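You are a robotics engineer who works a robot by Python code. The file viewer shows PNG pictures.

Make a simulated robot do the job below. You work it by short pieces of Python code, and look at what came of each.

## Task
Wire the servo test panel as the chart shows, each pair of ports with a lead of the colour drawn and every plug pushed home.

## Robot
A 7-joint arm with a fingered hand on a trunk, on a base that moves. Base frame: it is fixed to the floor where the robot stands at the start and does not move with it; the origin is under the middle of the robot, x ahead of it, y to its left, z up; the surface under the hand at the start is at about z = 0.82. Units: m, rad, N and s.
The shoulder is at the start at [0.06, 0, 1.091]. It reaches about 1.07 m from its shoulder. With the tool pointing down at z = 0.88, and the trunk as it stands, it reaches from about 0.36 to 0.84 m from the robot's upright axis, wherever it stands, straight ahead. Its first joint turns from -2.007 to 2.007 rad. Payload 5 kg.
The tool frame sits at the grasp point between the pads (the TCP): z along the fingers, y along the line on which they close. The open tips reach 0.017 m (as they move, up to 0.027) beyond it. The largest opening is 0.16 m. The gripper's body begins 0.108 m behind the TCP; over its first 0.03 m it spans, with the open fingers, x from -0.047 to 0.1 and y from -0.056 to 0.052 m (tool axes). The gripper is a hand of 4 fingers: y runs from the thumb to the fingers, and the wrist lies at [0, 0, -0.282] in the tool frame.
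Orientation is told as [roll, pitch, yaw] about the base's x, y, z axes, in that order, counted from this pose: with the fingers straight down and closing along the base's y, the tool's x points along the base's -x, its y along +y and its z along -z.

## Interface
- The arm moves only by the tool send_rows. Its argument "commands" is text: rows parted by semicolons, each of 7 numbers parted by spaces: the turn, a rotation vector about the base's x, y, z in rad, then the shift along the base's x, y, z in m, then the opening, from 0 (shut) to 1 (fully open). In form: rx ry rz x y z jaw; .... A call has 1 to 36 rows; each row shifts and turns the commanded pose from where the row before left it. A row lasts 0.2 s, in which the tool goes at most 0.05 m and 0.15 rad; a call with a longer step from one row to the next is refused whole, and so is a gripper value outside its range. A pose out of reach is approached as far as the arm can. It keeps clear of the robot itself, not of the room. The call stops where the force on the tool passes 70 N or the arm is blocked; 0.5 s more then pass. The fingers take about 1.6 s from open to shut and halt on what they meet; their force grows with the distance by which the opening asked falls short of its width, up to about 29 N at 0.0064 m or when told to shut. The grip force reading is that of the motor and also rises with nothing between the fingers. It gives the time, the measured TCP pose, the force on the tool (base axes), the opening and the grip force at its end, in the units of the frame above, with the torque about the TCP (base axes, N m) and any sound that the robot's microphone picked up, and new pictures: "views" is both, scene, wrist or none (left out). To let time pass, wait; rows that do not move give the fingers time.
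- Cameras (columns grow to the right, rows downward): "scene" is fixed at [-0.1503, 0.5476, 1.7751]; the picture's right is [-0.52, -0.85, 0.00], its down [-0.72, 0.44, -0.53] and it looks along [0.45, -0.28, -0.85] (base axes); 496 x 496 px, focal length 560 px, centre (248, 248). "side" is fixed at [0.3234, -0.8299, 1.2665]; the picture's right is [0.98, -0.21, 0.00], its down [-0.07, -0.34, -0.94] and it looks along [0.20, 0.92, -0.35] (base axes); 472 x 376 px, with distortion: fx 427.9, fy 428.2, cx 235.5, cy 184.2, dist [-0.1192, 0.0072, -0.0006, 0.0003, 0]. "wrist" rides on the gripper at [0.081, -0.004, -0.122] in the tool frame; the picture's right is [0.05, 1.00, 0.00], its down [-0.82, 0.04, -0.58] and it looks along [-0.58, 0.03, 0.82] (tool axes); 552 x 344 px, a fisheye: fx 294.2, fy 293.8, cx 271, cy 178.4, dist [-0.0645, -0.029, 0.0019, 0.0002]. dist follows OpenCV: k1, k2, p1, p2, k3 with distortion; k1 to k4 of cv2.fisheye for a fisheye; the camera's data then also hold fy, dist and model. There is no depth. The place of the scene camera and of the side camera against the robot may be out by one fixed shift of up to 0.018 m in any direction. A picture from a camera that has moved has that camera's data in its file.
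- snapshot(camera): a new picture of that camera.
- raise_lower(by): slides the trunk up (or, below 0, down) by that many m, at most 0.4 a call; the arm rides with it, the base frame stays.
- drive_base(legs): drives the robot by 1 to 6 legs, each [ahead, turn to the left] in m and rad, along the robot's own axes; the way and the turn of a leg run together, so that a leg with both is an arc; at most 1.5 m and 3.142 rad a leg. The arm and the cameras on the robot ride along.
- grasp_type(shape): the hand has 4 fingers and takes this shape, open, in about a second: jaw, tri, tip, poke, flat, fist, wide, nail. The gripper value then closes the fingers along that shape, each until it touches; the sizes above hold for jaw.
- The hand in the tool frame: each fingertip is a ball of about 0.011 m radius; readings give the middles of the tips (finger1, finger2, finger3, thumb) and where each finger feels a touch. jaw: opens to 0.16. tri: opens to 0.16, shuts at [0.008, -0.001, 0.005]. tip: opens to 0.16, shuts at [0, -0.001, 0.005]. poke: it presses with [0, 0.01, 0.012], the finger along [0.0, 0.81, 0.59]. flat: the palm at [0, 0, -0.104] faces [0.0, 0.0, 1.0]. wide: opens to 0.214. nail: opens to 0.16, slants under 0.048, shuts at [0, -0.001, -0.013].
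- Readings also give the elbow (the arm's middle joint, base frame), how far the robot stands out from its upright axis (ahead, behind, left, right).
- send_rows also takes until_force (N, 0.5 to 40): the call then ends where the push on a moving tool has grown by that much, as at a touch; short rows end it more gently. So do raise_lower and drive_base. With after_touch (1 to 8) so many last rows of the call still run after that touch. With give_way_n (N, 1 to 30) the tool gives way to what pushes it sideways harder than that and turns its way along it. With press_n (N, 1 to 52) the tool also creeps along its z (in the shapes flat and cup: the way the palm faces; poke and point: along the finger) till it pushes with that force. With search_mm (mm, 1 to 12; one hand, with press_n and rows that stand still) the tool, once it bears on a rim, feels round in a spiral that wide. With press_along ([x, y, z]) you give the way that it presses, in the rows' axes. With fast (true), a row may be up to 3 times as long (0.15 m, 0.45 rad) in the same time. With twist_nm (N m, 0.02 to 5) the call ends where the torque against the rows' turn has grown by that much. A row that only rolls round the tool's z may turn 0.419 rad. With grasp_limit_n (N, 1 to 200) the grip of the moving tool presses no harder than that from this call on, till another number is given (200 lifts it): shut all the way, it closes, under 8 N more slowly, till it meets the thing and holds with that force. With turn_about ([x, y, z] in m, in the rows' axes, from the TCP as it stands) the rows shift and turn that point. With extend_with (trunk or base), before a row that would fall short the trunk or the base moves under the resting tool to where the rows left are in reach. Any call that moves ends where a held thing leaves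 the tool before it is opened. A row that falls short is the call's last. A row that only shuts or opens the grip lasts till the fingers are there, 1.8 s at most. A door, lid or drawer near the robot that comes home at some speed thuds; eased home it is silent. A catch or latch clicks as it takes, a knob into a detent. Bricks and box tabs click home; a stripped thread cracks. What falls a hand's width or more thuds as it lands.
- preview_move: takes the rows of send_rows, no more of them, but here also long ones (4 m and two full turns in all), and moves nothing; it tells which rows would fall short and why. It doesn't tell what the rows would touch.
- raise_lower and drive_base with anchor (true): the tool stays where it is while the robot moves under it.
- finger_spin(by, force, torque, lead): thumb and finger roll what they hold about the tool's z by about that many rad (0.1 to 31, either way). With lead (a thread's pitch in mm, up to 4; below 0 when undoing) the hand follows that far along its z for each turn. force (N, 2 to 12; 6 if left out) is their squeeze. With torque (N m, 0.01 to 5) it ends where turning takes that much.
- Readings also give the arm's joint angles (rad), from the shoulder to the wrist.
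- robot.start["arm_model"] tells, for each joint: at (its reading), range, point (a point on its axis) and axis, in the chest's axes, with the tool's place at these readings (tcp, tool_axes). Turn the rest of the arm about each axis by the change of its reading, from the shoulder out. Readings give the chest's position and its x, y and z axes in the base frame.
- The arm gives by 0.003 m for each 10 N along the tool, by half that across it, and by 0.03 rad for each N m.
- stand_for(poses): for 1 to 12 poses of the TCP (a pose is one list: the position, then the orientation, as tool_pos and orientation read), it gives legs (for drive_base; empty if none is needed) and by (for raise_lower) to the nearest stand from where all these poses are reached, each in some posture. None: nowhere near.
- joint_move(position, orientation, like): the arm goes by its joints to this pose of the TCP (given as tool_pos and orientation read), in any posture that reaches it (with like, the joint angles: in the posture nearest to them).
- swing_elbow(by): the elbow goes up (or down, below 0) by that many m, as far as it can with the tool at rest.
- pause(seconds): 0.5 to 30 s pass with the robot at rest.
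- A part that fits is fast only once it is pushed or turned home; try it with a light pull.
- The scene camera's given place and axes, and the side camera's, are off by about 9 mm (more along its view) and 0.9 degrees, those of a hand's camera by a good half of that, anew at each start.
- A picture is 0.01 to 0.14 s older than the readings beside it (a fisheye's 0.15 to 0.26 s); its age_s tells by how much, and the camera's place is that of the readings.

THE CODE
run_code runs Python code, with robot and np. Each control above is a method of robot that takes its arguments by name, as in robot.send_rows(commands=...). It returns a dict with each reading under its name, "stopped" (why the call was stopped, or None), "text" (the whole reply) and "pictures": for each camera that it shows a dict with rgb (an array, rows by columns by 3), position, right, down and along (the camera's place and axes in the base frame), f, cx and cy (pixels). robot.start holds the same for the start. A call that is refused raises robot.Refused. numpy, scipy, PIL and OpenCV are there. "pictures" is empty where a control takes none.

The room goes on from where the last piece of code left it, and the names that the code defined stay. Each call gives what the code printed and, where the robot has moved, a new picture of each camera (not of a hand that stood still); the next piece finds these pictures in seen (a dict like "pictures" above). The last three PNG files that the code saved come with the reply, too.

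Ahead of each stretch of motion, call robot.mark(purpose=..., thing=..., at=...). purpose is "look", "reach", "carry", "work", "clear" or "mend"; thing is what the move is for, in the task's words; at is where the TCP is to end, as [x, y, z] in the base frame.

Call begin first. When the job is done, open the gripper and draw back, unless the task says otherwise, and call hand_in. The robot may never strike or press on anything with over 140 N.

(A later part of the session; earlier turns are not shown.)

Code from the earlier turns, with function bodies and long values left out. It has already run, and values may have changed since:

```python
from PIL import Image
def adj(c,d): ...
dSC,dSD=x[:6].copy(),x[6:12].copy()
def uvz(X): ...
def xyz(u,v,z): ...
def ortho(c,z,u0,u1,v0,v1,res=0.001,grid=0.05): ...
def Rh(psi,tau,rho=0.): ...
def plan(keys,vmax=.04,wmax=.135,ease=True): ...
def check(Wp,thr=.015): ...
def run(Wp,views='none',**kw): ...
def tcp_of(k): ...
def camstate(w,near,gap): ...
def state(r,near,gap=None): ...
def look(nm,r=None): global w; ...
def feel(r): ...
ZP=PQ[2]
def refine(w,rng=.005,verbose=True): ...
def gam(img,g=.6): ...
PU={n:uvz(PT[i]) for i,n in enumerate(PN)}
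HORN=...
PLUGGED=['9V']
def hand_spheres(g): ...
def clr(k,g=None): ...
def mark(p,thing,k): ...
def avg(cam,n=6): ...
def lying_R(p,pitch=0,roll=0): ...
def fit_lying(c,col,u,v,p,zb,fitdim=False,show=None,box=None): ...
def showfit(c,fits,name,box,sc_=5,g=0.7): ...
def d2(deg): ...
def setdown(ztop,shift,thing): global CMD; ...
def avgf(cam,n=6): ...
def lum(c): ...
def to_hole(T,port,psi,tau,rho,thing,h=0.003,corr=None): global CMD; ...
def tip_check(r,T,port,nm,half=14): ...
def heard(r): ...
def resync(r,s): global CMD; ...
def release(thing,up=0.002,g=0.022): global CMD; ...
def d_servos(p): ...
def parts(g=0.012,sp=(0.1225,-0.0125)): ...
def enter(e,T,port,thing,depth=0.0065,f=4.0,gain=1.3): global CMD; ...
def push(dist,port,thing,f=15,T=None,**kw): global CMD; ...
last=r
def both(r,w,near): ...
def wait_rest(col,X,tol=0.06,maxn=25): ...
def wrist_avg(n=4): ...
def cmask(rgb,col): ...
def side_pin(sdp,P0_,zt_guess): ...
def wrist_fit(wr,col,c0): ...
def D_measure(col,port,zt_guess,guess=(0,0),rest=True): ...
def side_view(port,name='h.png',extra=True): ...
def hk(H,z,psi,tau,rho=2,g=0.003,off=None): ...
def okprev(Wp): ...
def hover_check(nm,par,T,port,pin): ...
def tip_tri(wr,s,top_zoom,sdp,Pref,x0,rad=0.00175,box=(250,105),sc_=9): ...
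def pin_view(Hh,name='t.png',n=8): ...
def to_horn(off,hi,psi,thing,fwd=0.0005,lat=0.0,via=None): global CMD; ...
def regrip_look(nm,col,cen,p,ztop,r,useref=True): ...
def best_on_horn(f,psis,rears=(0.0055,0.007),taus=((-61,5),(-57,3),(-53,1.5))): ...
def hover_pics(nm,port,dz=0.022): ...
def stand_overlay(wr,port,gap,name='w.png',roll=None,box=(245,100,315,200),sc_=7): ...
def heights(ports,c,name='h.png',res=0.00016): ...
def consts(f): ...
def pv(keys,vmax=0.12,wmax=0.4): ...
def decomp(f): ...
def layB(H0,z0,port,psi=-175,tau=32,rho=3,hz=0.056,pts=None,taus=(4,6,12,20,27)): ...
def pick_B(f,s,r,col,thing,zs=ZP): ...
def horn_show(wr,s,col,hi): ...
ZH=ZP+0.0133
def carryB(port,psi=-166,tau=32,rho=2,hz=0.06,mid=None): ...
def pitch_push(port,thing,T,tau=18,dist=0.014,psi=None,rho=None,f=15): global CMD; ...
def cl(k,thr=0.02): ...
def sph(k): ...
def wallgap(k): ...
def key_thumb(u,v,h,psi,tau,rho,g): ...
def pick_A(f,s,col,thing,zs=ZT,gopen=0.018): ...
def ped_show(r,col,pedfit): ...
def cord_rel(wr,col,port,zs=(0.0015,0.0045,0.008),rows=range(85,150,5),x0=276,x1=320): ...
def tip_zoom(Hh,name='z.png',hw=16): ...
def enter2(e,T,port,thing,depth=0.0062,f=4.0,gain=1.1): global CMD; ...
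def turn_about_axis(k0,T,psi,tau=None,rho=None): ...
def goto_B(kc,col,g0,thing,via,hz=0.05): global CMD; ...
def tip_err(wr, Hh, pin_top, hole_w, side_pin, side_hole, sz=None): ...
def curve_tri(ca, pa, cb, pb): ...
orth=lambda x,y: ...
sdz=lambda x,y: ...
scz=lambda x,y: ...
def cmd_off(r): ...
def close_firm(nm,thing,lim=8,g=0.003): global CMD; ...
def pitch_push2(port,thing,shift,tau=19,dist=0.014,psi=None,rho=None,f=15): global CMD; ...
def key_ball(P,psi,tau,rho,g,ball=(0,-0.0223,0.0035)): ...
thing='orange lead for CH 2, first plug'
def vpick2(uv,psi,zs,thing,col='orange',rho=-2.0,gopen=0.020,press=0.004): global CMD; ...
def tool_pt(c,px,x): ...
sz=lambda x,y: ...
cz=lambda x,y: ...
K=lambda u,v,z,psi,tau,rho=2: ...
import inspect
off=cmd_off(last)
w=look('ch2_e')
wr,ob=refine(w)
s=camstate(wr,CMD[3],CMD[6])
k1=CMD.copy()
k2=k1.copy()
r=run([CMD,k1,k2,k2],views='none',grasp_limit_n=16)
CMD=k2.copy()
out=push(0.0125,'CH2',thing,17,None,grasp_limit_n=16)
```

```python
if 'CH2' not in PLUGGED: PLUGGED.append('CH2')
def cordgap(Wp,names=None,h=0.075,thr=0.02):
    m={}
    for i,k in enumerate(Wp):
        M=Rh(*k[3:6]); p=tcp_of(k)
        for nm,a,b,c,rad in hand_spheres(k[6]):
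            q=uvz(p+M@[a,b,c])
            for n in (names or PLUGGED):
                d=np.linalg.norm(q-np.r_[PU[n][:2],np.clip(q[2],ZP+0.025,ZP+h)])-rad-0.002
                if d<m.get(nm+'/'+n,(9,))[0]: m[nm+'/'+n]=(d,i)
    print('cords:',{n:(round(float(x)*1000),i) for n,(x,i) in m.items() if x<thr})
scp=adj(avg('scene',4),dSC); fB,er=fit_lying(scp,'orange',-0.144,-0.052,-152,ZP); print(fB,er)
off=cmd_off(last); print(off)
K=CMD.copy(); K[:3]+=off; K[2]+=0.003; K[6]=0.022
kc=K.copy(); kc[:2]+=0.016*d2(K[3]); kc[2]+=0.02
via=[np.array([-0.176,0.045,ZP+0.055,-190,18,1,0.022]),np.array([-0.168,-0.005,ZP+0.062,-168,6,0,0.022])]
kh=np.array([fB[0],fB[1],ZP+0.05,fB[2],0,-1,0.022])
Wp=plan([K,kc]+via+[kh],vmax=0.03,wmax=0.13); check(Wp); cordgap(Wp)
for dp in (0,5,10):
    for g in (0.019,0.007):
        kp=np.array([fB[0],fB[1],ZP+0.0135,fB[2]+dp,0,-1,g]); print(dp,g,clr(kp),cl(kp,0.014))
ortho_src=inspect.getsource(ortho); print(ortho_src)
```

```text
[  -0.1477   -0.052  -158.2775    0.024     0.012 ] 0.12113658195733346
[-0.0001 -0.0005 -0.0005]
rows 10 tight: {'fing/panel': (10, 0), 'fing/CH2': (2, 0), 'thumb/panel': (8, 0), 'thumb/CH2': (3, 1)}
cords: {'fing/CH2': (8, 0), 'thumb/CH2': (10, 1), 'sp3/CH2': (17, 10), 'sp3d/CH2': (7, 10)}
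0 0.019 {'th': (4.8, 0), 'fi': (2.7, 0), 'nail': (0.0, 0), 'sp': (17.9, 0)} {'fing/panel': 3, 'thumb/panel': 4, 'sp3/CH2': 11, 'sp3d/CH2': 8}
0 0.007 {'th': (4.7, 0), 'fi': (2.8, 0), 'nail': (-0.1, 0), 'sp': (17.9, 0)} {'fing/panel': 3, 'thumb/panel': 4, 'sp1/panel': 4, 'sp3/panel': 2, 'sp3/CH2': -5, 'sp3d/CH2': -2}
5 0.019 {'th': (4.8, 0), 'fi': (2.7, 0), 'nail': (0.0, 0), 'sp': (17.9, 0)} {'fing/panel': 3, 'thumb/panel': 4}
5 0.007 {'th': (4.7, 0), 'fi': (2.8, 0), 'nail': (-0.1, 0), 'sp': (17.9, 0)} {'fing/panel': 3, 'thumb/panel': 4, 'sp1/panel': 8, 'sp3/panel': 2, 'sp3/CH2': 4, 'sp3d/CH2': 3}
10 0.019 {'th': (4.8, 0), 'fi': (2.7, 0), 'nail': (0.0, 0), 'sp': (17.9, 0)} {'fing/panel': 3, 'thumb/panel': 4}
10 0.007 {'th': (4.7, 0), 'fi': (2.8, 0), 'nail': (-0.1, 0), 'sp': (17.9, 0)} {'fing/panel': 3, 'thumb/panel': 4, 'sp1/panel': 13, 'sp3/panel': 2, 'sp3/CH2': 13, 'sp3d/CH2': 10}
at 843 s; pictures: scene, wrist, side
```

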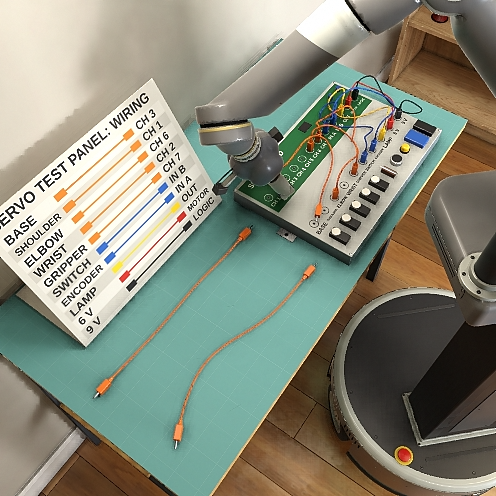

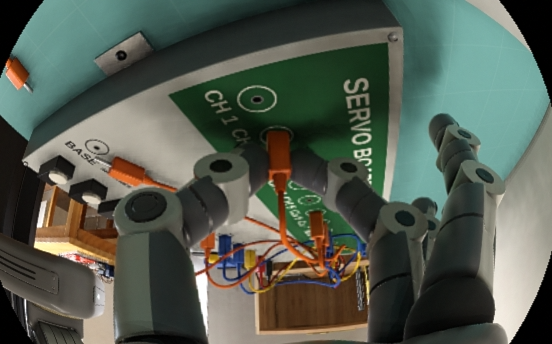

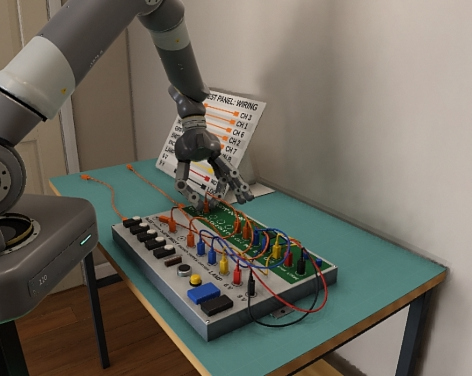

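```python
CMD[:3]+=off
ka=CMD.copy(); ka[2]+=0.003; kb=ka.copy(); kb[6]=0.022
kc=kb.copy(); kc[:2]+=0.018*d2(kb[3])+0.002*d2(kb[3]+90); kc[2]+=0.016
via=[np.array([-0.178,0.043,ZP+0.052,-188,18,1,0.022]),np.array([-0.168,-0.008,ZP+0.06,-163,6,0,0.022])]
kh=np.array([fB[0],fB[1],ZP+0.05,-150,0,-1,0.022])
Wp=plan([kb,kc]+via+[kh],vmax=0.03,wmax=0.13); check(Wp); cordgap(Wp)
if okprev([CMD,ka,kb]+list(Wp[1:])):
    mark('clear',thing,kc)
    r=run([CMD,ka,kb]); CMD=kb.copy()
    thing='orange lead for WRIST, second plug'
    mark('reach',thing,kh)
    r=run(list(Wp)+[kh],views='wrist'); CMD=kh.copy(); feel(r)
    w=look('B',r); wr,ob=refine(w); s=camstate(wr,CMD[3],CMD[6]); print(s,state(r,CMD[3]))
    f,er=fit_lying(wr,'orange',fB[0],fB[1],fB[2],ZP); print(f,er)
    showfit(wr,[[xyz(f[0],f[1],ZP+0.006),lying_R(f[2])]],'w.png',(190,60,370,205),4)
```

```text
rows 11 tight: {'fing/panel': (10, 0), 'fing/CH2': (2, 0), 'thumb/panel': (8, 0), 'thumb/CH2': (4, 0)}
cords: {'fing/CH2': (8, 0), 'thumb/CH2': (10, 0)}
every row is in reach
t=844.8 uvz=[-0.1426  0.0537  0.88  ] F(uvz)=[-0.6 -0.5 -0.4] gap=0.0212 gf=0.0 q=[-0.88  0.72  0.55  1.7  -1.14  1.54  0.86] stop=None
t=847.5 uvz=[-0.1469 -0.0518  0.9113] F(uvz)=[-0.3 -0.3  0. ] gap=0.0212 gf=0.0 q=[-0.24  0.35  1.06  2.24 -0.68  0.92  0.04] stop=None
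['moment: [-0.02, -0.01, -0.01]', 'fingertips: [[0.0303, 0.1247, -0.0149], [-0.0001, 0.021, 0.0059], [-0.0295, 0.1249, -0.0155], [-0.0004, -0.0228, 0.0045]]', "joints allow a turn about the tool's z of: [3.316, -3.316]"]
rings ['CH1', 'CH4', 'CH5', 'CH6', 'CH7', 'BASE', 'SHOULDER'] d [ 0.9 -0.6  0.1 -0.1 -0.3 -1.6] rms 0.12
[  -0.1472   -0.0519    0.9074 -150.4005    0.2027   -0.8035    0.022 ] [  -0.148    -0.0522    0.9063 -150.3771    0.1719   -0.7448    0.0212]
[  -0.1492   -0.0523 -157.5564    0.024     0.012 ] 0.11085782601545971
at 848 s; pictures: scene, wrist, side, w.png
```

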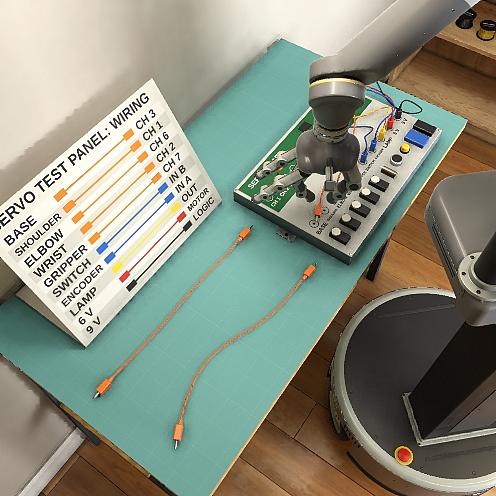

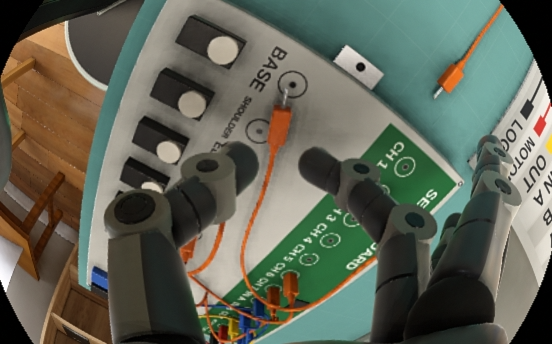

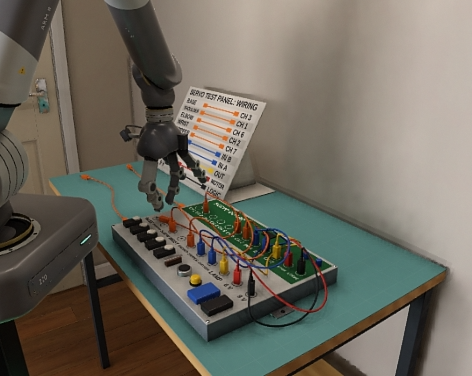

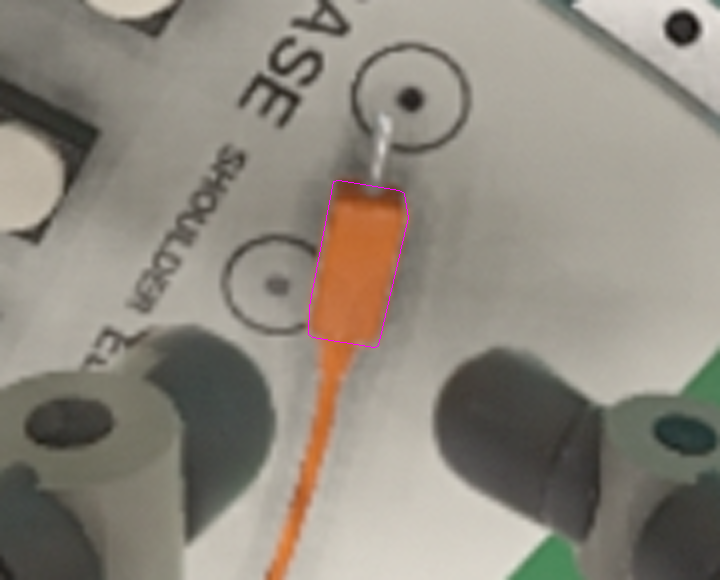

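```python
uv=f[:2]+0.0005*d2(-151)-0.6*(s[:2]-CMD[:2])
r,off=vpick2(uv,-151.5,ZP,thing,rho=-1.2,gopen=0.020,press=0.0036)
```

```text
t=850.2 uvz=[-0.1491 -0.0534  0.8734] F(uvz)=[ 0.  -0.8  3.4] gap=0.0122 gf=4.8 q=[-0.35  0.43  0.95  2.26 -0.76  0.84  0.18] stop=None
['moment: [-0.05, 0.04, -0.04]', 'fingertips: [[0.0301, 0.1087, -0.0032], [-0.0002, 0.0125, 0.0053], [-0.03, 0.1103, -0.0025], [-0.0005, -0.018, 0.003]]', 'touch: [-, [0.0017, 0.0048, 0.0055], -, [0.001, -0.015, 0.0132]]', "joints allow a turn about the tool's z of: [3.142, -3.491]"]
[  -0.1482   -0.0534    0.871  -151.6949    0.1519   -1.1528    0.007 ] [  -0.1502   -0.0539    0.8684 -151.6949    0.1146   -1.0886    0.0122] [  -0.15     -0.0526    0.8682 -151.5       0.       -1.2       0.007 ]
[  -0.1481   -0.0545 -156.1957    0.024     0.012 ] 0.211939707099568
off [ 0.0005  0.0011 -4.5009]
at 850 s; pictures: scene, wrist, side, w.png
```

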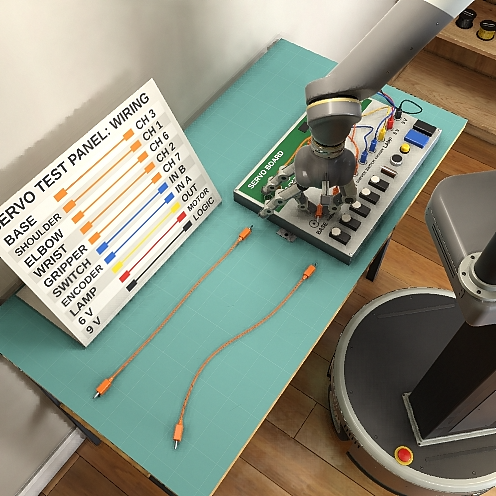

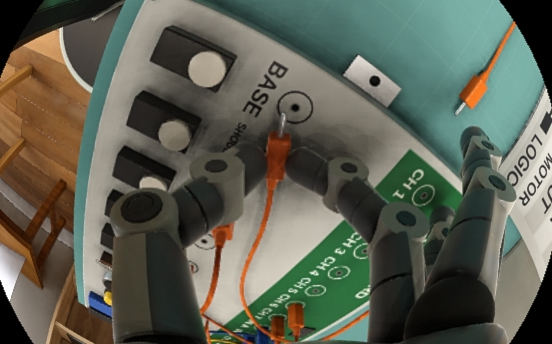

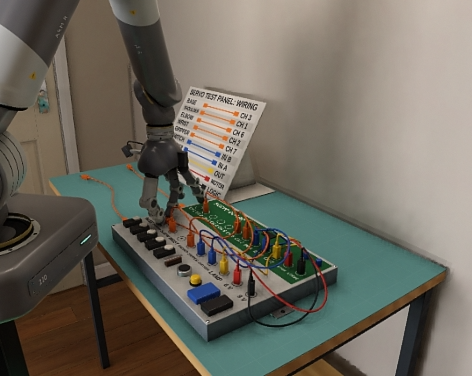

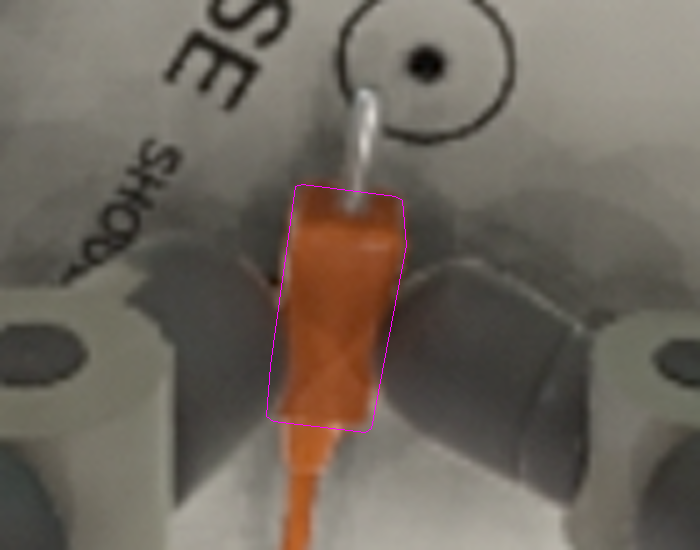

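```python
k1=CMD.copy(); k1[2]+=0.0013; k2=k1.copy(); k2[2]+=0.002; k3=k2.copy(); k3[2]+=0.005
mark('carry',thing,k3)
r=run([CMD,k1,k1,k1,k2,k3],views='wrist',grasp_limit_n=4); CMD=k3.copy(); feel(r)
w=look('g',r); s=camstate(w,CMD[3],CMD[6]); print(s,state(r,CMD[3]),CMD)
fg,er=fit_lying(w,'orange',s[0],s[1],s[3],s[2]-0.0135); print(fg,er)
off=np.array([(fg[:2]-s[:2])@d2(s[3]),(fg[:2]-s[:2])@d2(s[3]+90),(fg[2]-s[3]+180)%360-180]); print('off',off)
showfit(w,[[xyz(fg[0],fg[1],s[2]-0.0135+0.006),lying_R(fg[2])]],'w.png',(210,95,350,205),5)
```

```text
t=851.7 uvz=[-0.1488 -0.0516  0.8812] F(uvz)=[-0.1 -0.3 -0.1] gap=0.0110 gf=4.0 q=[-0.33  0.41  0.97  2.26 -0.74  0.85  0.16] stop=None
['moment: [-0.02, 0.01, -0.01]', 'fingertips: [[0.0301, 0.1038, -0.0013], [0.0, 0.0141, 0.0057], [-0.0299, 0.1048, 0.0003], [-0.0001, -0.0182, 0.0038]]', 'touch: [-, [0.0014, 0.0052, 0.006], -, [-0.0008, -0.0067, 0.0056]]', "joints allow a turn about the tool's z of: [3.142, -3.491]"]
[  -0.1501   -0.0529    0.8758 -151.6258    0.0907   -0.9485    0.007 ] [  -0.1499   -0.0521    0.8762 -151.6947    0.1146   -1.0313    0.011 ] [  -0.15     -0.0526    0.8765 -151.5       0.       -1.2       0.007 ]
[  -0.1505   -0.0539 -156.285     0.024     0.012 ] 0.22918342329833244
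off [ 0.0007  0.0007 -4.6592]
at 852 s; pictures: scene, wrist, side, w.png
```

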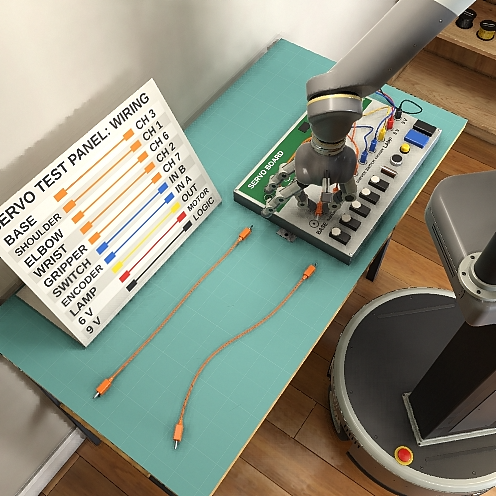

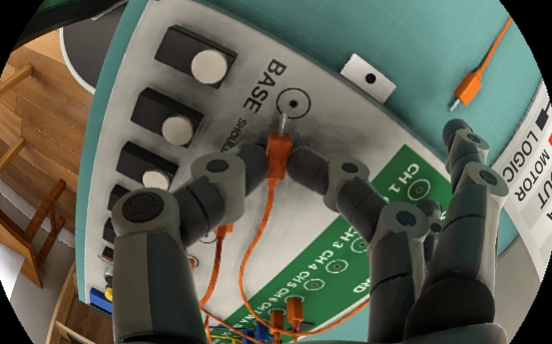

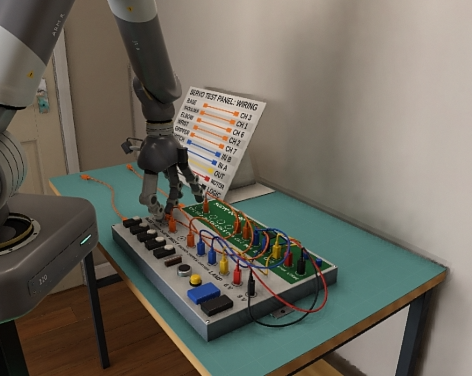

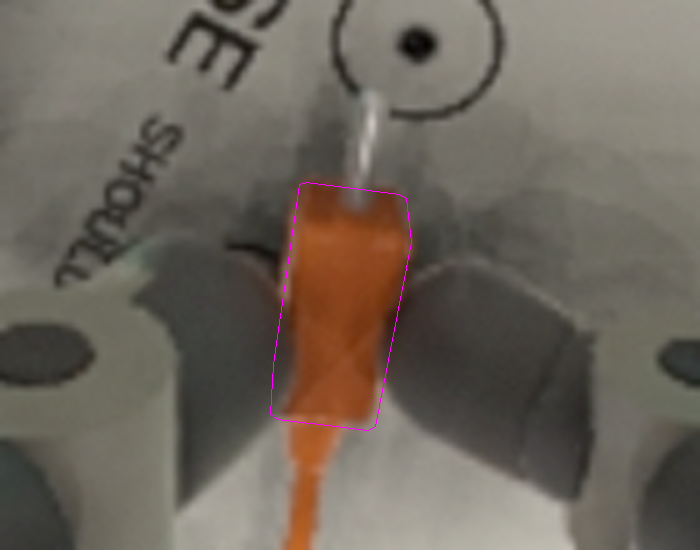

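```python
p=-96; psi=p-off[2]; hc=HORN[0][:2]; cen=hc+0.0008*d2(p)
uv=cen-off[0]*d2(psi)-off[1]*d2(psi+90)
g=0.007
ks=[CMD.copy(),np.array([-0.158,-0.060,ZP+0.027,-148,0,-1.2,g]),np.array([-0.171,-0.083,ZP+0.0315,-124,0,-1.2,g]),np.array([uv[0],uv[1]-0.0005,ZH+0.0137+0.004,psi,0,-1,g])]
Wp=plan(ks,vmax=0.014,wmax=0.11); check(Wp); cordgap(Wp); print([clr(k) for k in Wp[-4:]])
if okprev(Wp):
    mark('carry',thing,ks[-1])
    r=run(list(Wp)+[ks[-1]]*2,views='wrist',grasp_limit_n=4); CMD=ks[-1].copy(); feel(r)
    w=look('horn',r); wr,ob=refine(w); s=camstate(wr,CMD[3],CMD[6]); print(s,state(r,CMD[3]))
    fc,er=fit_lying(wr,'orange',s[0],s[1],p,s[2]-0.0135); print(fc,er,'err',(cen-fc[:2])*1000)
    showfit(wr,[[xyz(fc[0],fc[1],s[2]-0.0135+0.006),lying_R(fc[2])]],'w.png',(210,85,350,205),5)
```

```text
rows 12 tight: {'fing/panel': (9, 0), 'fing/servos': (11, 12), 'thumb/panel': (10, 0), 'thumb/servos': (12, 12), 'sp3/panel': (9, 0), 'sp3/CH2': (10, 0), 'sp3d/CH2': (10, 0)}
cords: {'sp3/CH2': (15, 0), 'sp3d/CH2': (13, 0), 'sp3k/CH2': (17, 0)}
[{'th': (10.5, 0), 'fi': (8.9, 0), 'nail': (8.9, 0), 'sp': (35.5, 0)}, {'th': (9.9, 0), 'fi': (7.8, 0), 'nail': (9.6, 0), 'sp': (35.5, 0)}, {'th': (9.6, 0), 'fi': (7.5, 0), 'nail': (10.0, 0), 'sp': (35.4, 0)}, {'th': (9.5, 0), 'fi': (7.4, 0), 'nail': (10.2, 0), 'sp': (35.4, 0)}]
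every row is in reach
t=853.1 uvz=[-0.1648 -0.0711  0.8909] F(uvz)=[ 0.5 -0.2 -0.3] gap=0.0053 gf=4.1 q=[-0.29  0.39  1.07  2.28 -0.76  0.87 -0.  ] stop=stopped in row 5: the held thing left the tool; the commanded pose is now the measured one
['moment: [-0.01, 0.01, 0.0]', 'fingertips: [[0.0288, 0.1181, -0.0094], [0.0003, 0.0093, 0.0056], [-0.0307, 0.1177, -0.0094], [0.0005, -0.0151, 0.003]]', "joints allow a turn about the tool's z of: [3.316, -3.316]"]
rings ['CH3', 'CH4', 'CH5', 'CH6', 'BASE'] d [ 1.1 -0.8 -0.4  0.9  0.4 -0.9] rms 0.06
[  -0.1644   -0.0699    0.8874 -138.8104    0.3502   -0.7528    0.007 ] [  -0.1658   -0.0718    0.8859 -138.7493    0.3438   -0.9167    0.0053]
[  -0.1684   -0.0744 -144.5812    0.024     0.012 ] 0.44306751200894345 err [ -7.7599 -35.5824]
at 853 s; pictures: scene, wrist, side, w.png
```

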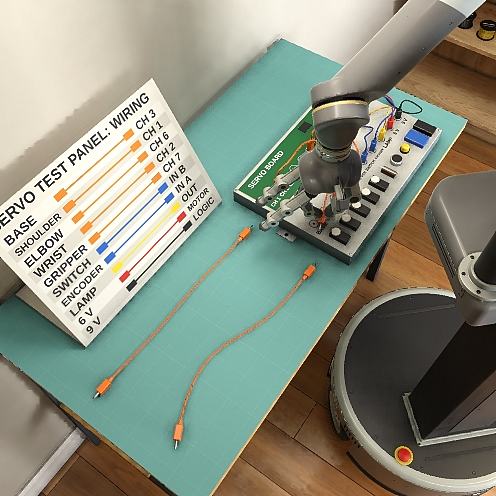

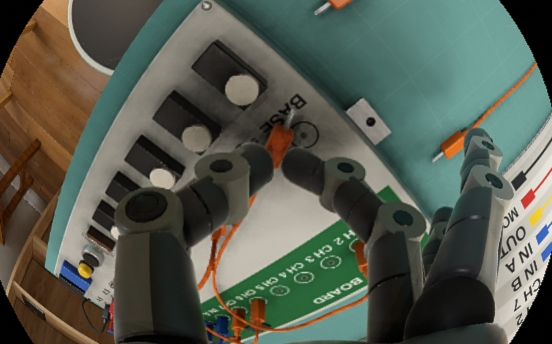

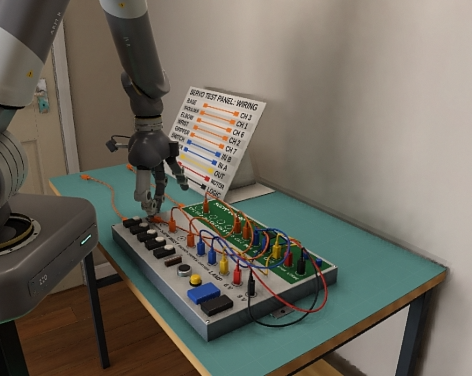

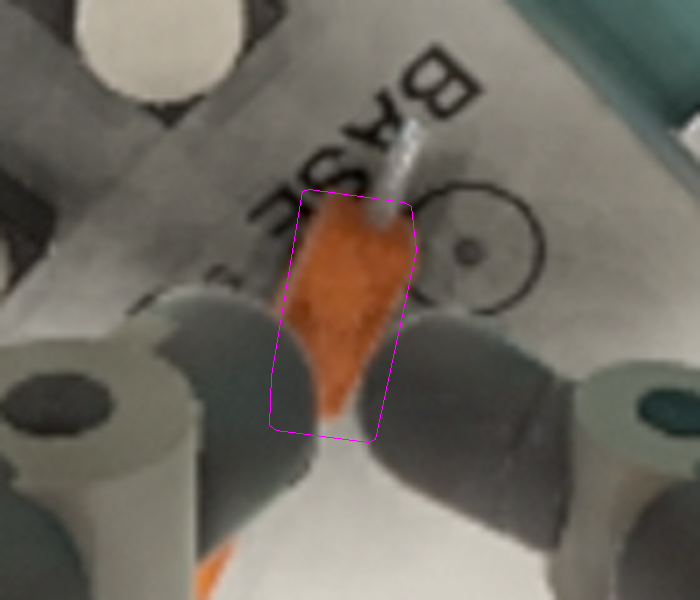

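```python
CMD=state(r,-139,0.007); print(CMD,cmd_off(r))
w=look('drop'); wr,ob=refine(w); s=camstate(wr,CMD[3],CMD[6])
scp=adj(avg('scene',4),dSC); sdp=adj(avgf('side',4),dSD)
Y=np.hstack([ortho(c,ZP+0.006,-0.215,-0.06,-0.15,0.03,0.0003,0.02) for c in (wr,scp)])
Image.fromarray(gam(Y,0.8)).save('t.png')
for c in (wr,scp):
    fB,er=fit_lying(c,'orange',-0.158,-0.065,-155,ZP); print(fB,er)
fB,er=fit_lying(wr,'orange',-0.158,-0.065,-155,ZP)
showfit(wr,[[xyz(fB[0],fB[1],ZP+0.006),lying_R(fB[2])]],'w.png',(210,85,350,205),5)
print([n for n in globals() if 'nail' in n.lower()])
```

```text
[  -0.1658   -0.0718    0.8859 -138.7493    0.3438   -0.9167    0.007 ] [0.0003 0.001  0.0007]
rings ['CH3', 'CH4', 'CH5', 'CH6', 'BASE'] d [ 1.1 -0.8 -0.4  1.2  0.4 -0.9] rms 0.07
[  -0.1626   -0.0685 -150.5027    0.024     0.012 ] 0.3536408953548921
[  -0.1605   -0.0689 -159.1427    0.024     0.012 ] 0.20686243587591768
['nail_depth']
at 853 s; pictures: scene, wrist, side, t.png, w.png
```

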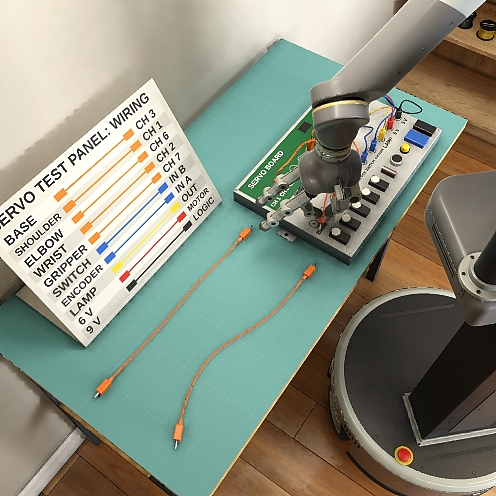

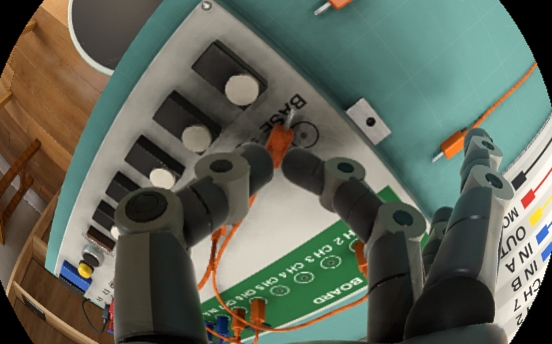

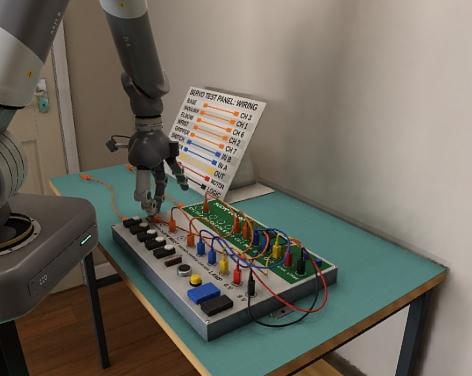

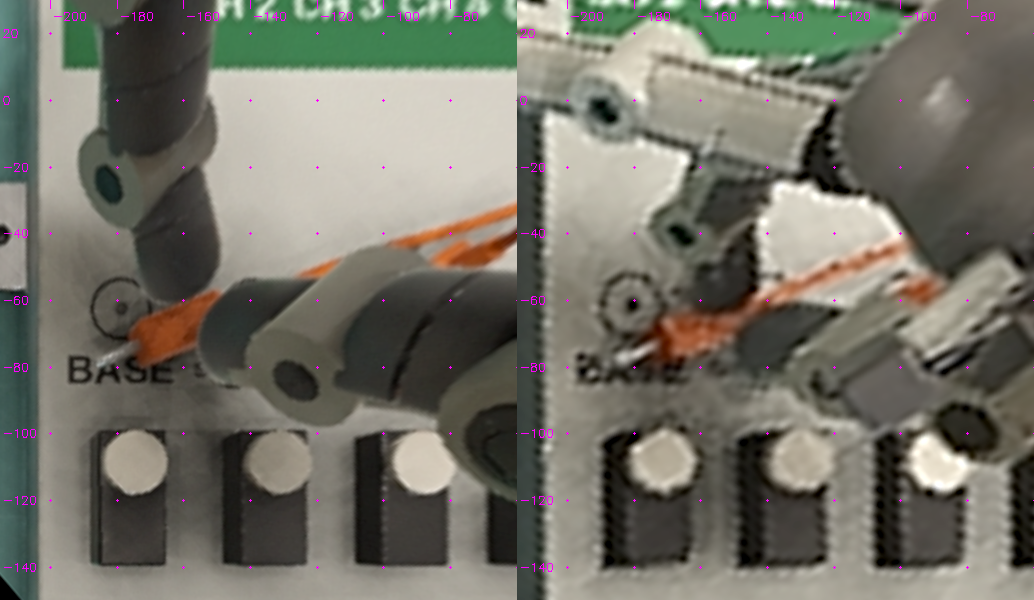

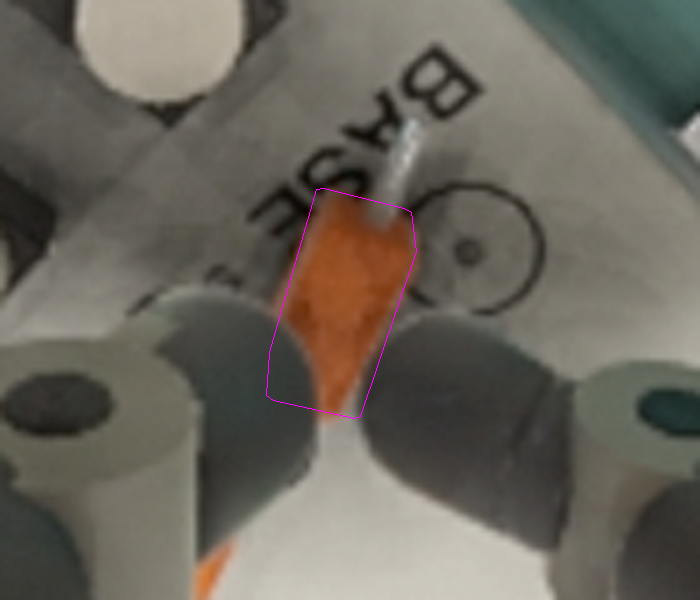

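```python
CMD[:3]+=cmd_off(r)
for g in (0.019,0.017,0.012):
    kp=np.array([-0.1615,-0.0688,ZP+0.0135,-156,0,-1.5,g]); print(g,clr(kp),cl(kp,0.014))
kh=np.array([-0.1615,-0.0688,ZP+0.029,-155,0,-1.5,0.0195])
Wp=plan([CMD,kh],vmax=0.012,wmax=0.1); check(Wp)
if okprev(Wp):
    mark('mend',thing,kh)
    r=run(list(Wp)+[kh],views='wrist'); CMD=kh.copy(); feel(r)
    w=look('B',r); wr,ob=refine(w); s=camstate(wr,CMD[3],CMD[6]); print(s,state(r,CMD[3]))
    f,er=fit_lying(wr,'orange',-0.1615,-0.0688,-156,ZP); print(f,er)
    showfit(wr,[[xyz(f[0],f[1],ZP+0.006),lying_R(f[2])]],'w.png',(210,85,350,205),5)
```

```text
0.019 {'th': (0.4, 2), 'fi': (2.5, 0), 'nail': (0.3, 0), 'sp': (16.8, 0)} {'fing/panel': 3, 'thumb/panel': 4, 'thumb/servos': 3}
0.017 {'th': (1.0, 3), 'fi': (2.6, 0), 'nail': (0.2, 0), 'sp': (16.8, 0)} {'fing/panel': 3, 'thumb/panel': 4, 'thumb/servos': 4}
0.012 {'th': (2.4, 3), 'fi': (2.6, 0), 'nail': (0.2, 0), 'sp': (16.8, 0)} {'fing/panel': 3, 'thumb/panel': 4, 'thumb/servos': 6}
rows 5 tight: {'thumb/servos': (13, 5)}
every row is in reach
t=854.6 uvz=[-0.1604 -0.068   0.8904] F(uvz)=[-0.2 -0.5 -0.1] gap=0.0191 gf=0.1 q=[-0.32  0.38  1.01  2.27 -0.7   0.87  0.21] stop=None
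['moment: [0.03, -0.01, -0.01]', 'fingertips: [[0.0294, 0.125, -0.0157], [-0.0004, 0.0197, 0.0057], [-0.0298, 0.1228, -0.0122], [-0.0002, -0.0212, 0.0035]]', "joints allow a turn about the tool's z of: [3.142, -3.491]"]
rings ['CH1', 'CH3', 'CH4', 'CH5', 'CH6', 'CH7', 'BASE', 'SHOULDER', 'WRIST', 'GRIPPER'] d [ 0.7 -2.   0.8 -0.5  0.2  3.3] rms 0.12
[  -0.1607   -0.0681    0.8862 -154.7854   -0.1232   -1.4639    0.0195] [  -0.1615   -0.0684    0.8854 -154.9557   -0.1146   -1.4324    0.0191]
[  -0.1614   -0.0685 -158.0903    0.024     0.012 ] 0.12324023671753548
at 855 s; pictures: scene, wrist, side, w.png
```

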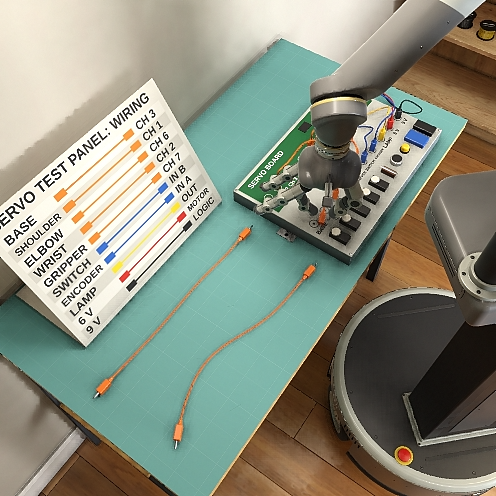

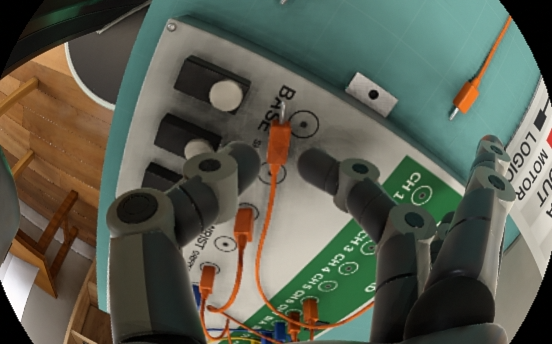

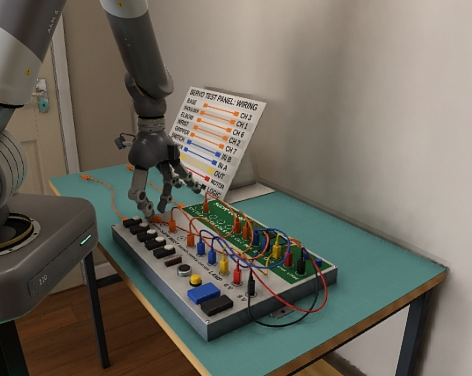

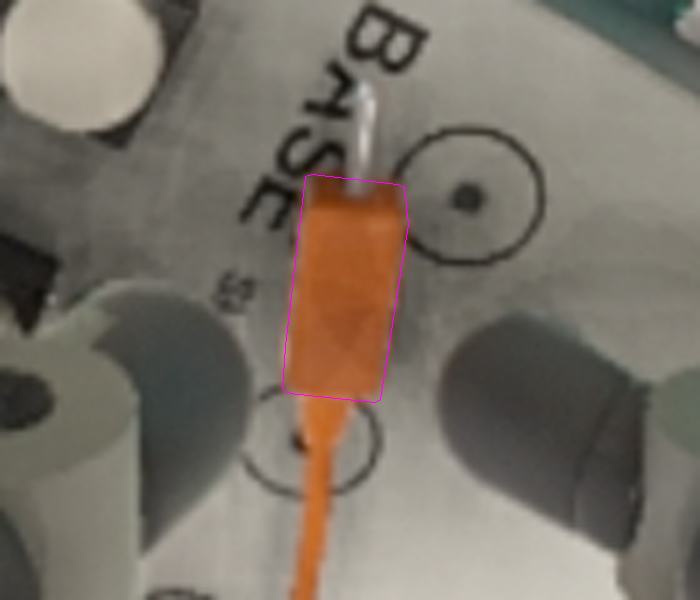

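```python
psi=-157.5
uv=f[:2]+0.0003*d2(psi)-0.6*(s[:2]-CMD[:2])+0.0006*d2(psi-90)
k1=np.array([uv[0],uv[1],ZP+0.021,psi,0,-2.2,0.0185]); k2=k1.copy(); k2[2]=ZP+0.0112
k3=k2.copy(); k3[2]=ZP+0.0119; k3[6]=0.005
Wp=list(plan([CMD,k1,k2],vmax=0.010,wmax=0.1))
mark('mend',thing,k2)
r=run(Wp+[k2,k3,k3,k3,k3,k3,k3],views='none',grasp_limit_n=6); CMD=k3.copy(); feel(r)
w=look('g',r); s=camstate(w,CMD[3],CMD[6]); print(s,state(r,CMD[3]),CMD)
fg,er=fit_lying(w,'orange',s[0],s[1],psi,s[2]-0.0135); print(fg,er)
off=np.array([(fg[:2]-s[:2])@d2(s[3]),(fg[:2]-s[:2])@d2(s[3]+90),(fg[2]-s[3]+180)%360-180]); print('off',off)
showfit(w,[[xyz(fg[0],fg[1],s[2]-0.0135+0.006),lying_R(fg[2])]],'w.png',(210,95,350,205),5)
```

```text
t=857.5 uvz=[-0.161  -0.0683  0.8739] F(uvz)=[0.4 0.5 2. ] gap=0.0103 gf=6.6 q=[-0.38  0.42  0.95  2.27 -0.74  0.84  0.3 ] stop=None
['moment: [0.02, -0.05, 0.0]', 'fingertips: [[0.0301, 0.1051, 0.0], [0.0001, 0.0146, 0.004], [-0.0301, 0.1092, -0.0022], [-0.0002, -0.016, 0.0034]]', 'touch: [-, [-0.0015, 0.0083, 0.0088], -, [-0.0011, -0.0041, 0.0066]]', "joints allow a turn about the tool's z of: [3.142, -3.491]"]
[  -0.1624   -0.0679    0.8702 -157.1672   -0.0764   -1.9334    0.005 ] [  -0.1621   -0.0687    0.8689 -157.1893   -0.1147   -1.8908    0.0103] [  -0.1623   -0.0685    0.8684 -157.5       0.       -2.2       0.005 ]
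[  -0.163    -0.0672 -160.6341    0.024     0.012 ] 0.24030439128163175
off [ 0.0003 -0.0009 -3.4669]
at 857 s; pictures: scene, wrist, side, w.png
```

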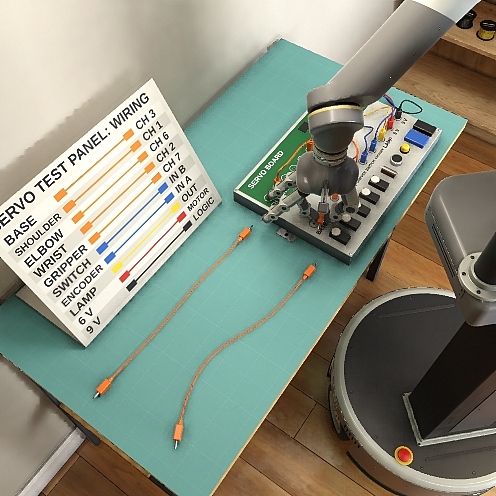

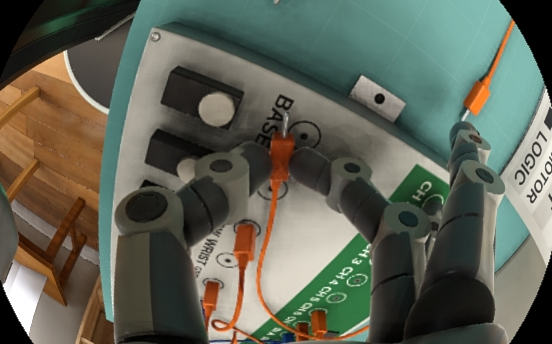

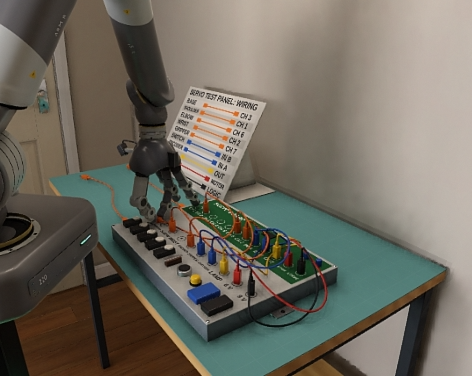

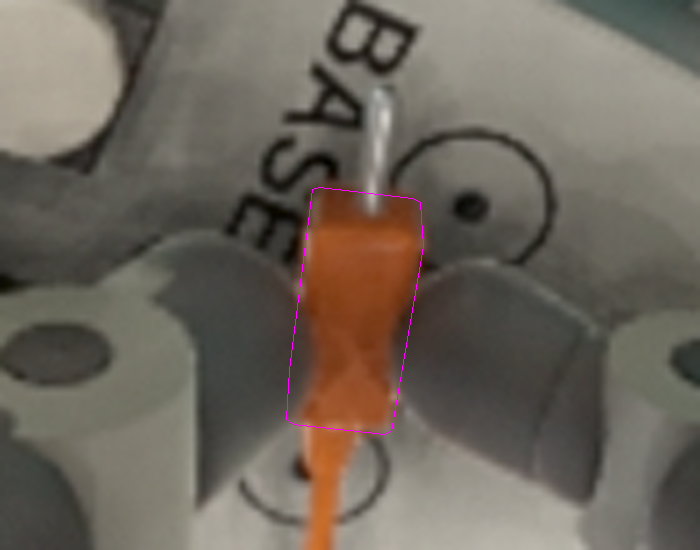

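```python
off[2]=-2.0
p=-98; psi=p-off[2]; hc=HORN[0][:2]; cen=hc+0.0008*d2(p)
uv=cen-off[0]*d2(psi)-off[1]*d2(psi+90)
g=CMD[6]
k1=CMD.copy(); k1[2]+=0.006
ks=[CMD.copy(),k1,np.array([-0.166,-0.076,ZP+0.0285,-150,0,-2,g]),np.array([-0.173,-0.096,ZP+0.031,-126,0,-1.5,g]),np.array([uv[0],uv[1]-0.0005,ZH+0.0137+0.003,psi,0,-1,g])]
Wp=plan(ks,vmax=0.014,wmax=0.135); check(Wp); cordgap(Wp); print([clr(k)['nail'] for k in Wp])
if okprev(Wp):
    mark('carry',thing,ks[-1])
    r=run(list(Wp)+[ks[-1]],views='wrist',grasp_limit_n=6); CMD=ks[-1].copy(); feel(r)
    if r['stopped']: CMD=state(r,-120,g)
    w=look('horn',r); wr,ob=refine(w); s=camstate(wr,CMD[3],CMD[6]); print(s,state(r,CMD[3]))
    fc,er=fit_lying(wr,'orange',s[0],s[1],p,s[2]-0.0135); print(fc,er,'err',(cen-fc[:2])*1000)
    showfit(wr,[[xyz(fc[0],fc[1],s[2]-0.0135+0.006),lying_R(fc[2])]],'w.png',(210,85,350,205),5)
```

```text
rows 11 tight: {'fing/panel': (1, 0), 'fing/servos': (9, 11), 'thumb/panel': (2, 0), 'thumb/servos': (7, 0), 'thd/servos': (14, 0), 'sp1/panel': (14, 0), 'sp3/panel': (-1, 0)}
cords: {}
[(-1.3, 0), (5.2, 0), (5.8, 1), (6.8, 1), (6.5, 0), (7.2, 0), (7.4, 0), (7.6, 0), (8.0, 0), (8.3, 0), (8.6, 0), (8.7, 0)]
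every row is in reach
t=860.1 uvz=[-0.1746 -0.1088  0.892 ] F(uvz)=[-0.6 -0.5 -0.4] gap=0.0103 gf=6.2 q=[-0.18  0.42  1.28  2.37 -0.86  0.89 -0.58] stop=None
['moment: [-0.03, -0.03, 0.02]', 'fingertips: [[0.0297, 0.0952, 0.0052], [0.0, 0.0154, 0.006], [-0.0307, 0.0946, 0.0047], [-0.0002, -0.016, 0.0034]]', 'touch: [-, [0.0012, 0.007, 0.0055], -, [-0.0015, -0.0048, 0.0067]]', "joints allow a turn about the tool's z of: [4.014, -2.618]"]
rings ['CH1', 'CH2', 'CH3', 'BASE', 'GRIPPER', 'SWITCH', 'ENCODER'] d [-0.2 -0.6  1.1  1.1  1.1 -6.9] rms 0.07
[ -0.1747  -0.1091   0.8879 -96.4883  -0.0228  -1.0349   0.005 ] [ -0.1748  -0.11     0.887  -96.2322   0.1146  -0.9167   0.0103]
[ -0.1758  -0.1099 -99.9772   0.024    0.012 ] 0.2518637493223142 err [-0.3499 -0.1222]
at 860 s; pictures: scene, wrist, side, w.png
```

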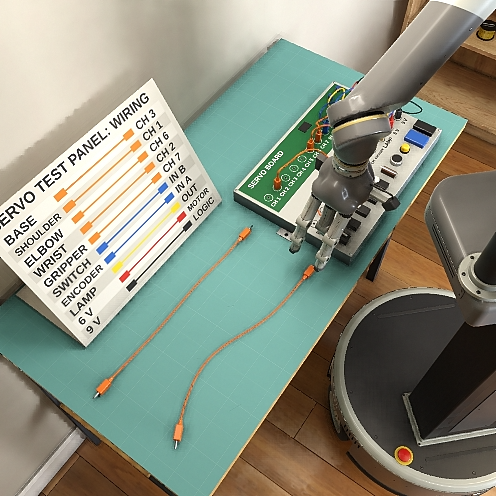

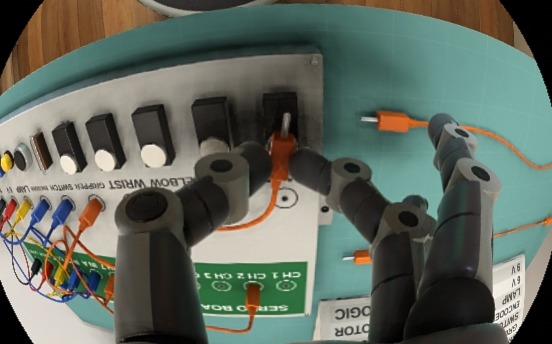

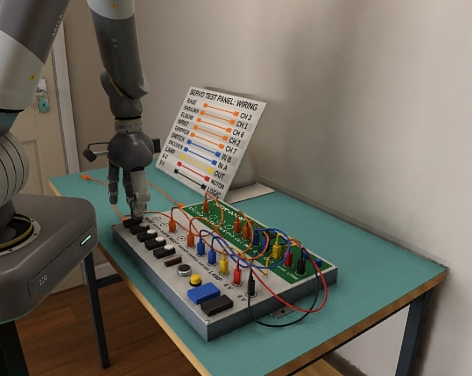

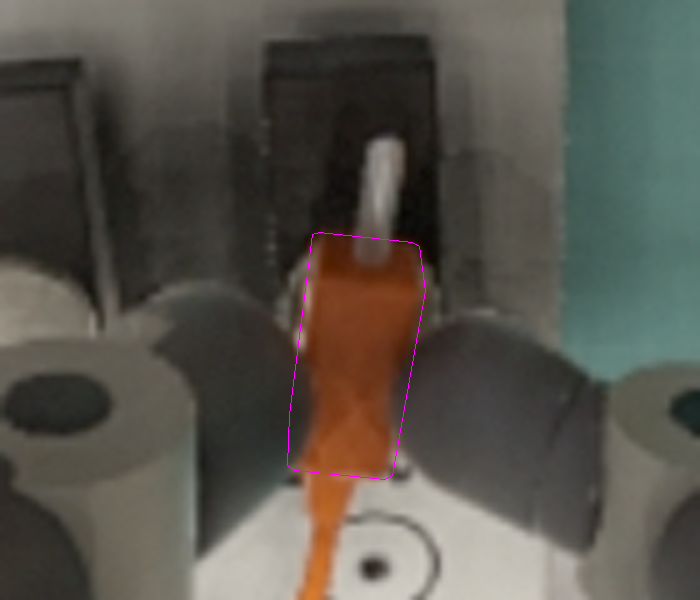

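```python
r=setdown(ZH,np.array([-0.0002,-0.0003]),thing)
k1=CMD.copy(); k1[6]=0.0165; k1[2]+=0.001
mark('clear',thing,k1)
r=run([CMD,k1,k1],views='wrist'); CMD=k1.copy(); feel(r)
w=look('horn',r); wr,ob=refine(w); s=camstate(wr,CMD[3],CMD[6]); print(s,state(r,CMD[3]))
fc,er=fit_lying(wr,'orange',cen[0],cen[1],p,ZH); print(fc,er,'err',(cen-fc[:2])*1000)
showfit(wr,[[xyz(fc[0],fc[1],ZH+0.006),lying_R(fc[2])]],'w.png',(210,85,350,205),5)
for psi_ in (-96,-100,-104):
    for tau_,rho_ in ((-57,2),(-54,2),(-57,0)):
        k=np.array([*(fc[:2]-0.0058*d2(psi_)),ZH+0.0066,psi_,tau_,rho_,0.0142]); print(psi_,tau_,rho_,clr(k),cl(k,0.008))
```

```text
t=861.0 uvz=[-0.1752 -0.1094  0.8877] F(uvz)=[ 1.1 -0.5  5.5] gap=0.0109 gf=6.1 q=[-0.2   0.43  1.26  2.37 -0.87  0.88 -0.57] stop=None
['moment: [0.02, 0.0, -0.01]', 'fingertips: [[0.0297, 0.0952, 0.0052], [0.0, 0.0152, 0.0054], [-0.0307, 0.0946, 0.0047], [0.0001, -0.0164, 0.0031]]', 'touch: [-, [0.0008, 0.0073, 0.0047], -, [-0.0005, -0.0048, 0.0055]]', "joints allow a turn about the tool's z of: [4.014, -2.618]"]
t=861.8 uvz=[-0.1752 -0.1099  0.8874] F(uvz)=[ 0.5 -0.8  0.1] gap=0.0148 gf=0.1 q=[-0.19  0.43  1.26  2.37 -0.87  0.88 -0.57] stop=None
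['moment: [-0.02, -0.03, -0.01]', 'fingertips: [[0.0297, 0.0952, 0.0052], [0.0004, 0.0168, 0.0058], [-0.0307, 0.0946, 0.0047], [0.0006, -0.0179, 0.0037]]', "joints allow a turn about the tool's z of: [4.014, -2.618]"]
rings ['CH1', 'CH2', 'CH3', 'BASE', 'GRIPPER', 'SWITCH', 'ENCODER'] d [ 0.8  0.1  0.9  0.2  1.2 -2.1] rms 0.08
[ -0.175   -0.1095   0.8831 -95.9053   0.0275  -1.0528   0.0165] [ -0.1754  -0.1111   0.8824 -95.717    0.1146  -1.1459   0.0148]
[  -0.1758   -0.1091 -100.8318    0.024     0.012 ] 0.15055816930033153 err [-0.3617 -0.879 ]
-96 -57 2 {'th': (0.0, 3), 'fi': (-1.3, 0), 'nail': (3.2, 0), 'sp': (-3.0, 0)} {'fing/servos': 0, 'thumb/panel': 8, 'thumb/servos': 1, 'thk/ELBOW': 2}
-96 -54 2 {'th': (0.3, 3), 'fi': (-1.2, 0), 'nail': (2.9, 0), 'sp': (-1.3, 0)} {'fing/servos': 0, 'thumb/panel': 8, 'thumb/servos': 1, 'thk/ELBOW': 3}
-96 -57 0 {'th': (0.9, 3), 'fi': (-1.7, 0), 'nail': (4.1, 0), 'sp': (-7.2, 0)} {'fing/servos': -1, 'thumb/servos': 2, 'thk/ELBOW': 4}
-100 -57 2 {'th': (-0.3, 4), 'fi': (-1.6, 0), 'nail': (3.2, 0), 'sp': (-3.0, 0)} {'fing/servos': -1, 'thumb/panel': 8, 'thumb/servos': 2, 'thk/ELBOW': 0}
-100 -54 2 {'th': (-0.0, 3), 'fi': (-1.5, 0), 'nail': (2.9, 0), 'sp': (-1.3, 0)} {'fing/servos': 0, 'thumb/panel': 8, 'thumb/servos': 2, 'thk/ELBOW': 2}
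-100 -57 0 {'th': (0.5, 3), 'fi': (-2.1, 0), 'nail': (4.1, 0), 'sp': (-7.2, 0)} {'fing/servos': -1, 'thumb/servos': 2, 'thk/ELBOW': 2}
-104 -57 2 {'th': (-1.0, 3), 'fi': (-1.8, 0), 'nail': (3.2, 0), 'sp': (-3.0, 0)} {'fing/servos': -1, 'thumb/panel': 8, 'thumb/servos': 2, 'thk/ELBOW': 0}
-104 -54 2 {'th': (-0.7, 3), 'fi': (-1.8, 0), 'nail': (2.9, 0), 'sp': (-1.3, 0)} {'fing/servos': -1, 'thumb/panel': 8, 'thumb/servos': 2, 'thk/ELBOW': 2}
-104 -57 0 {'th': (-0.2, 3), 'fi': (-2.4, 0), 'nail': (4.1, 0), 'sp': (-7.2, 0)} {'fing/servos': -1, 'thumb/servos': 2, 'thk/ELBOW': 1}
at 862 s; pictures: scene, wrist, side, w.png
```

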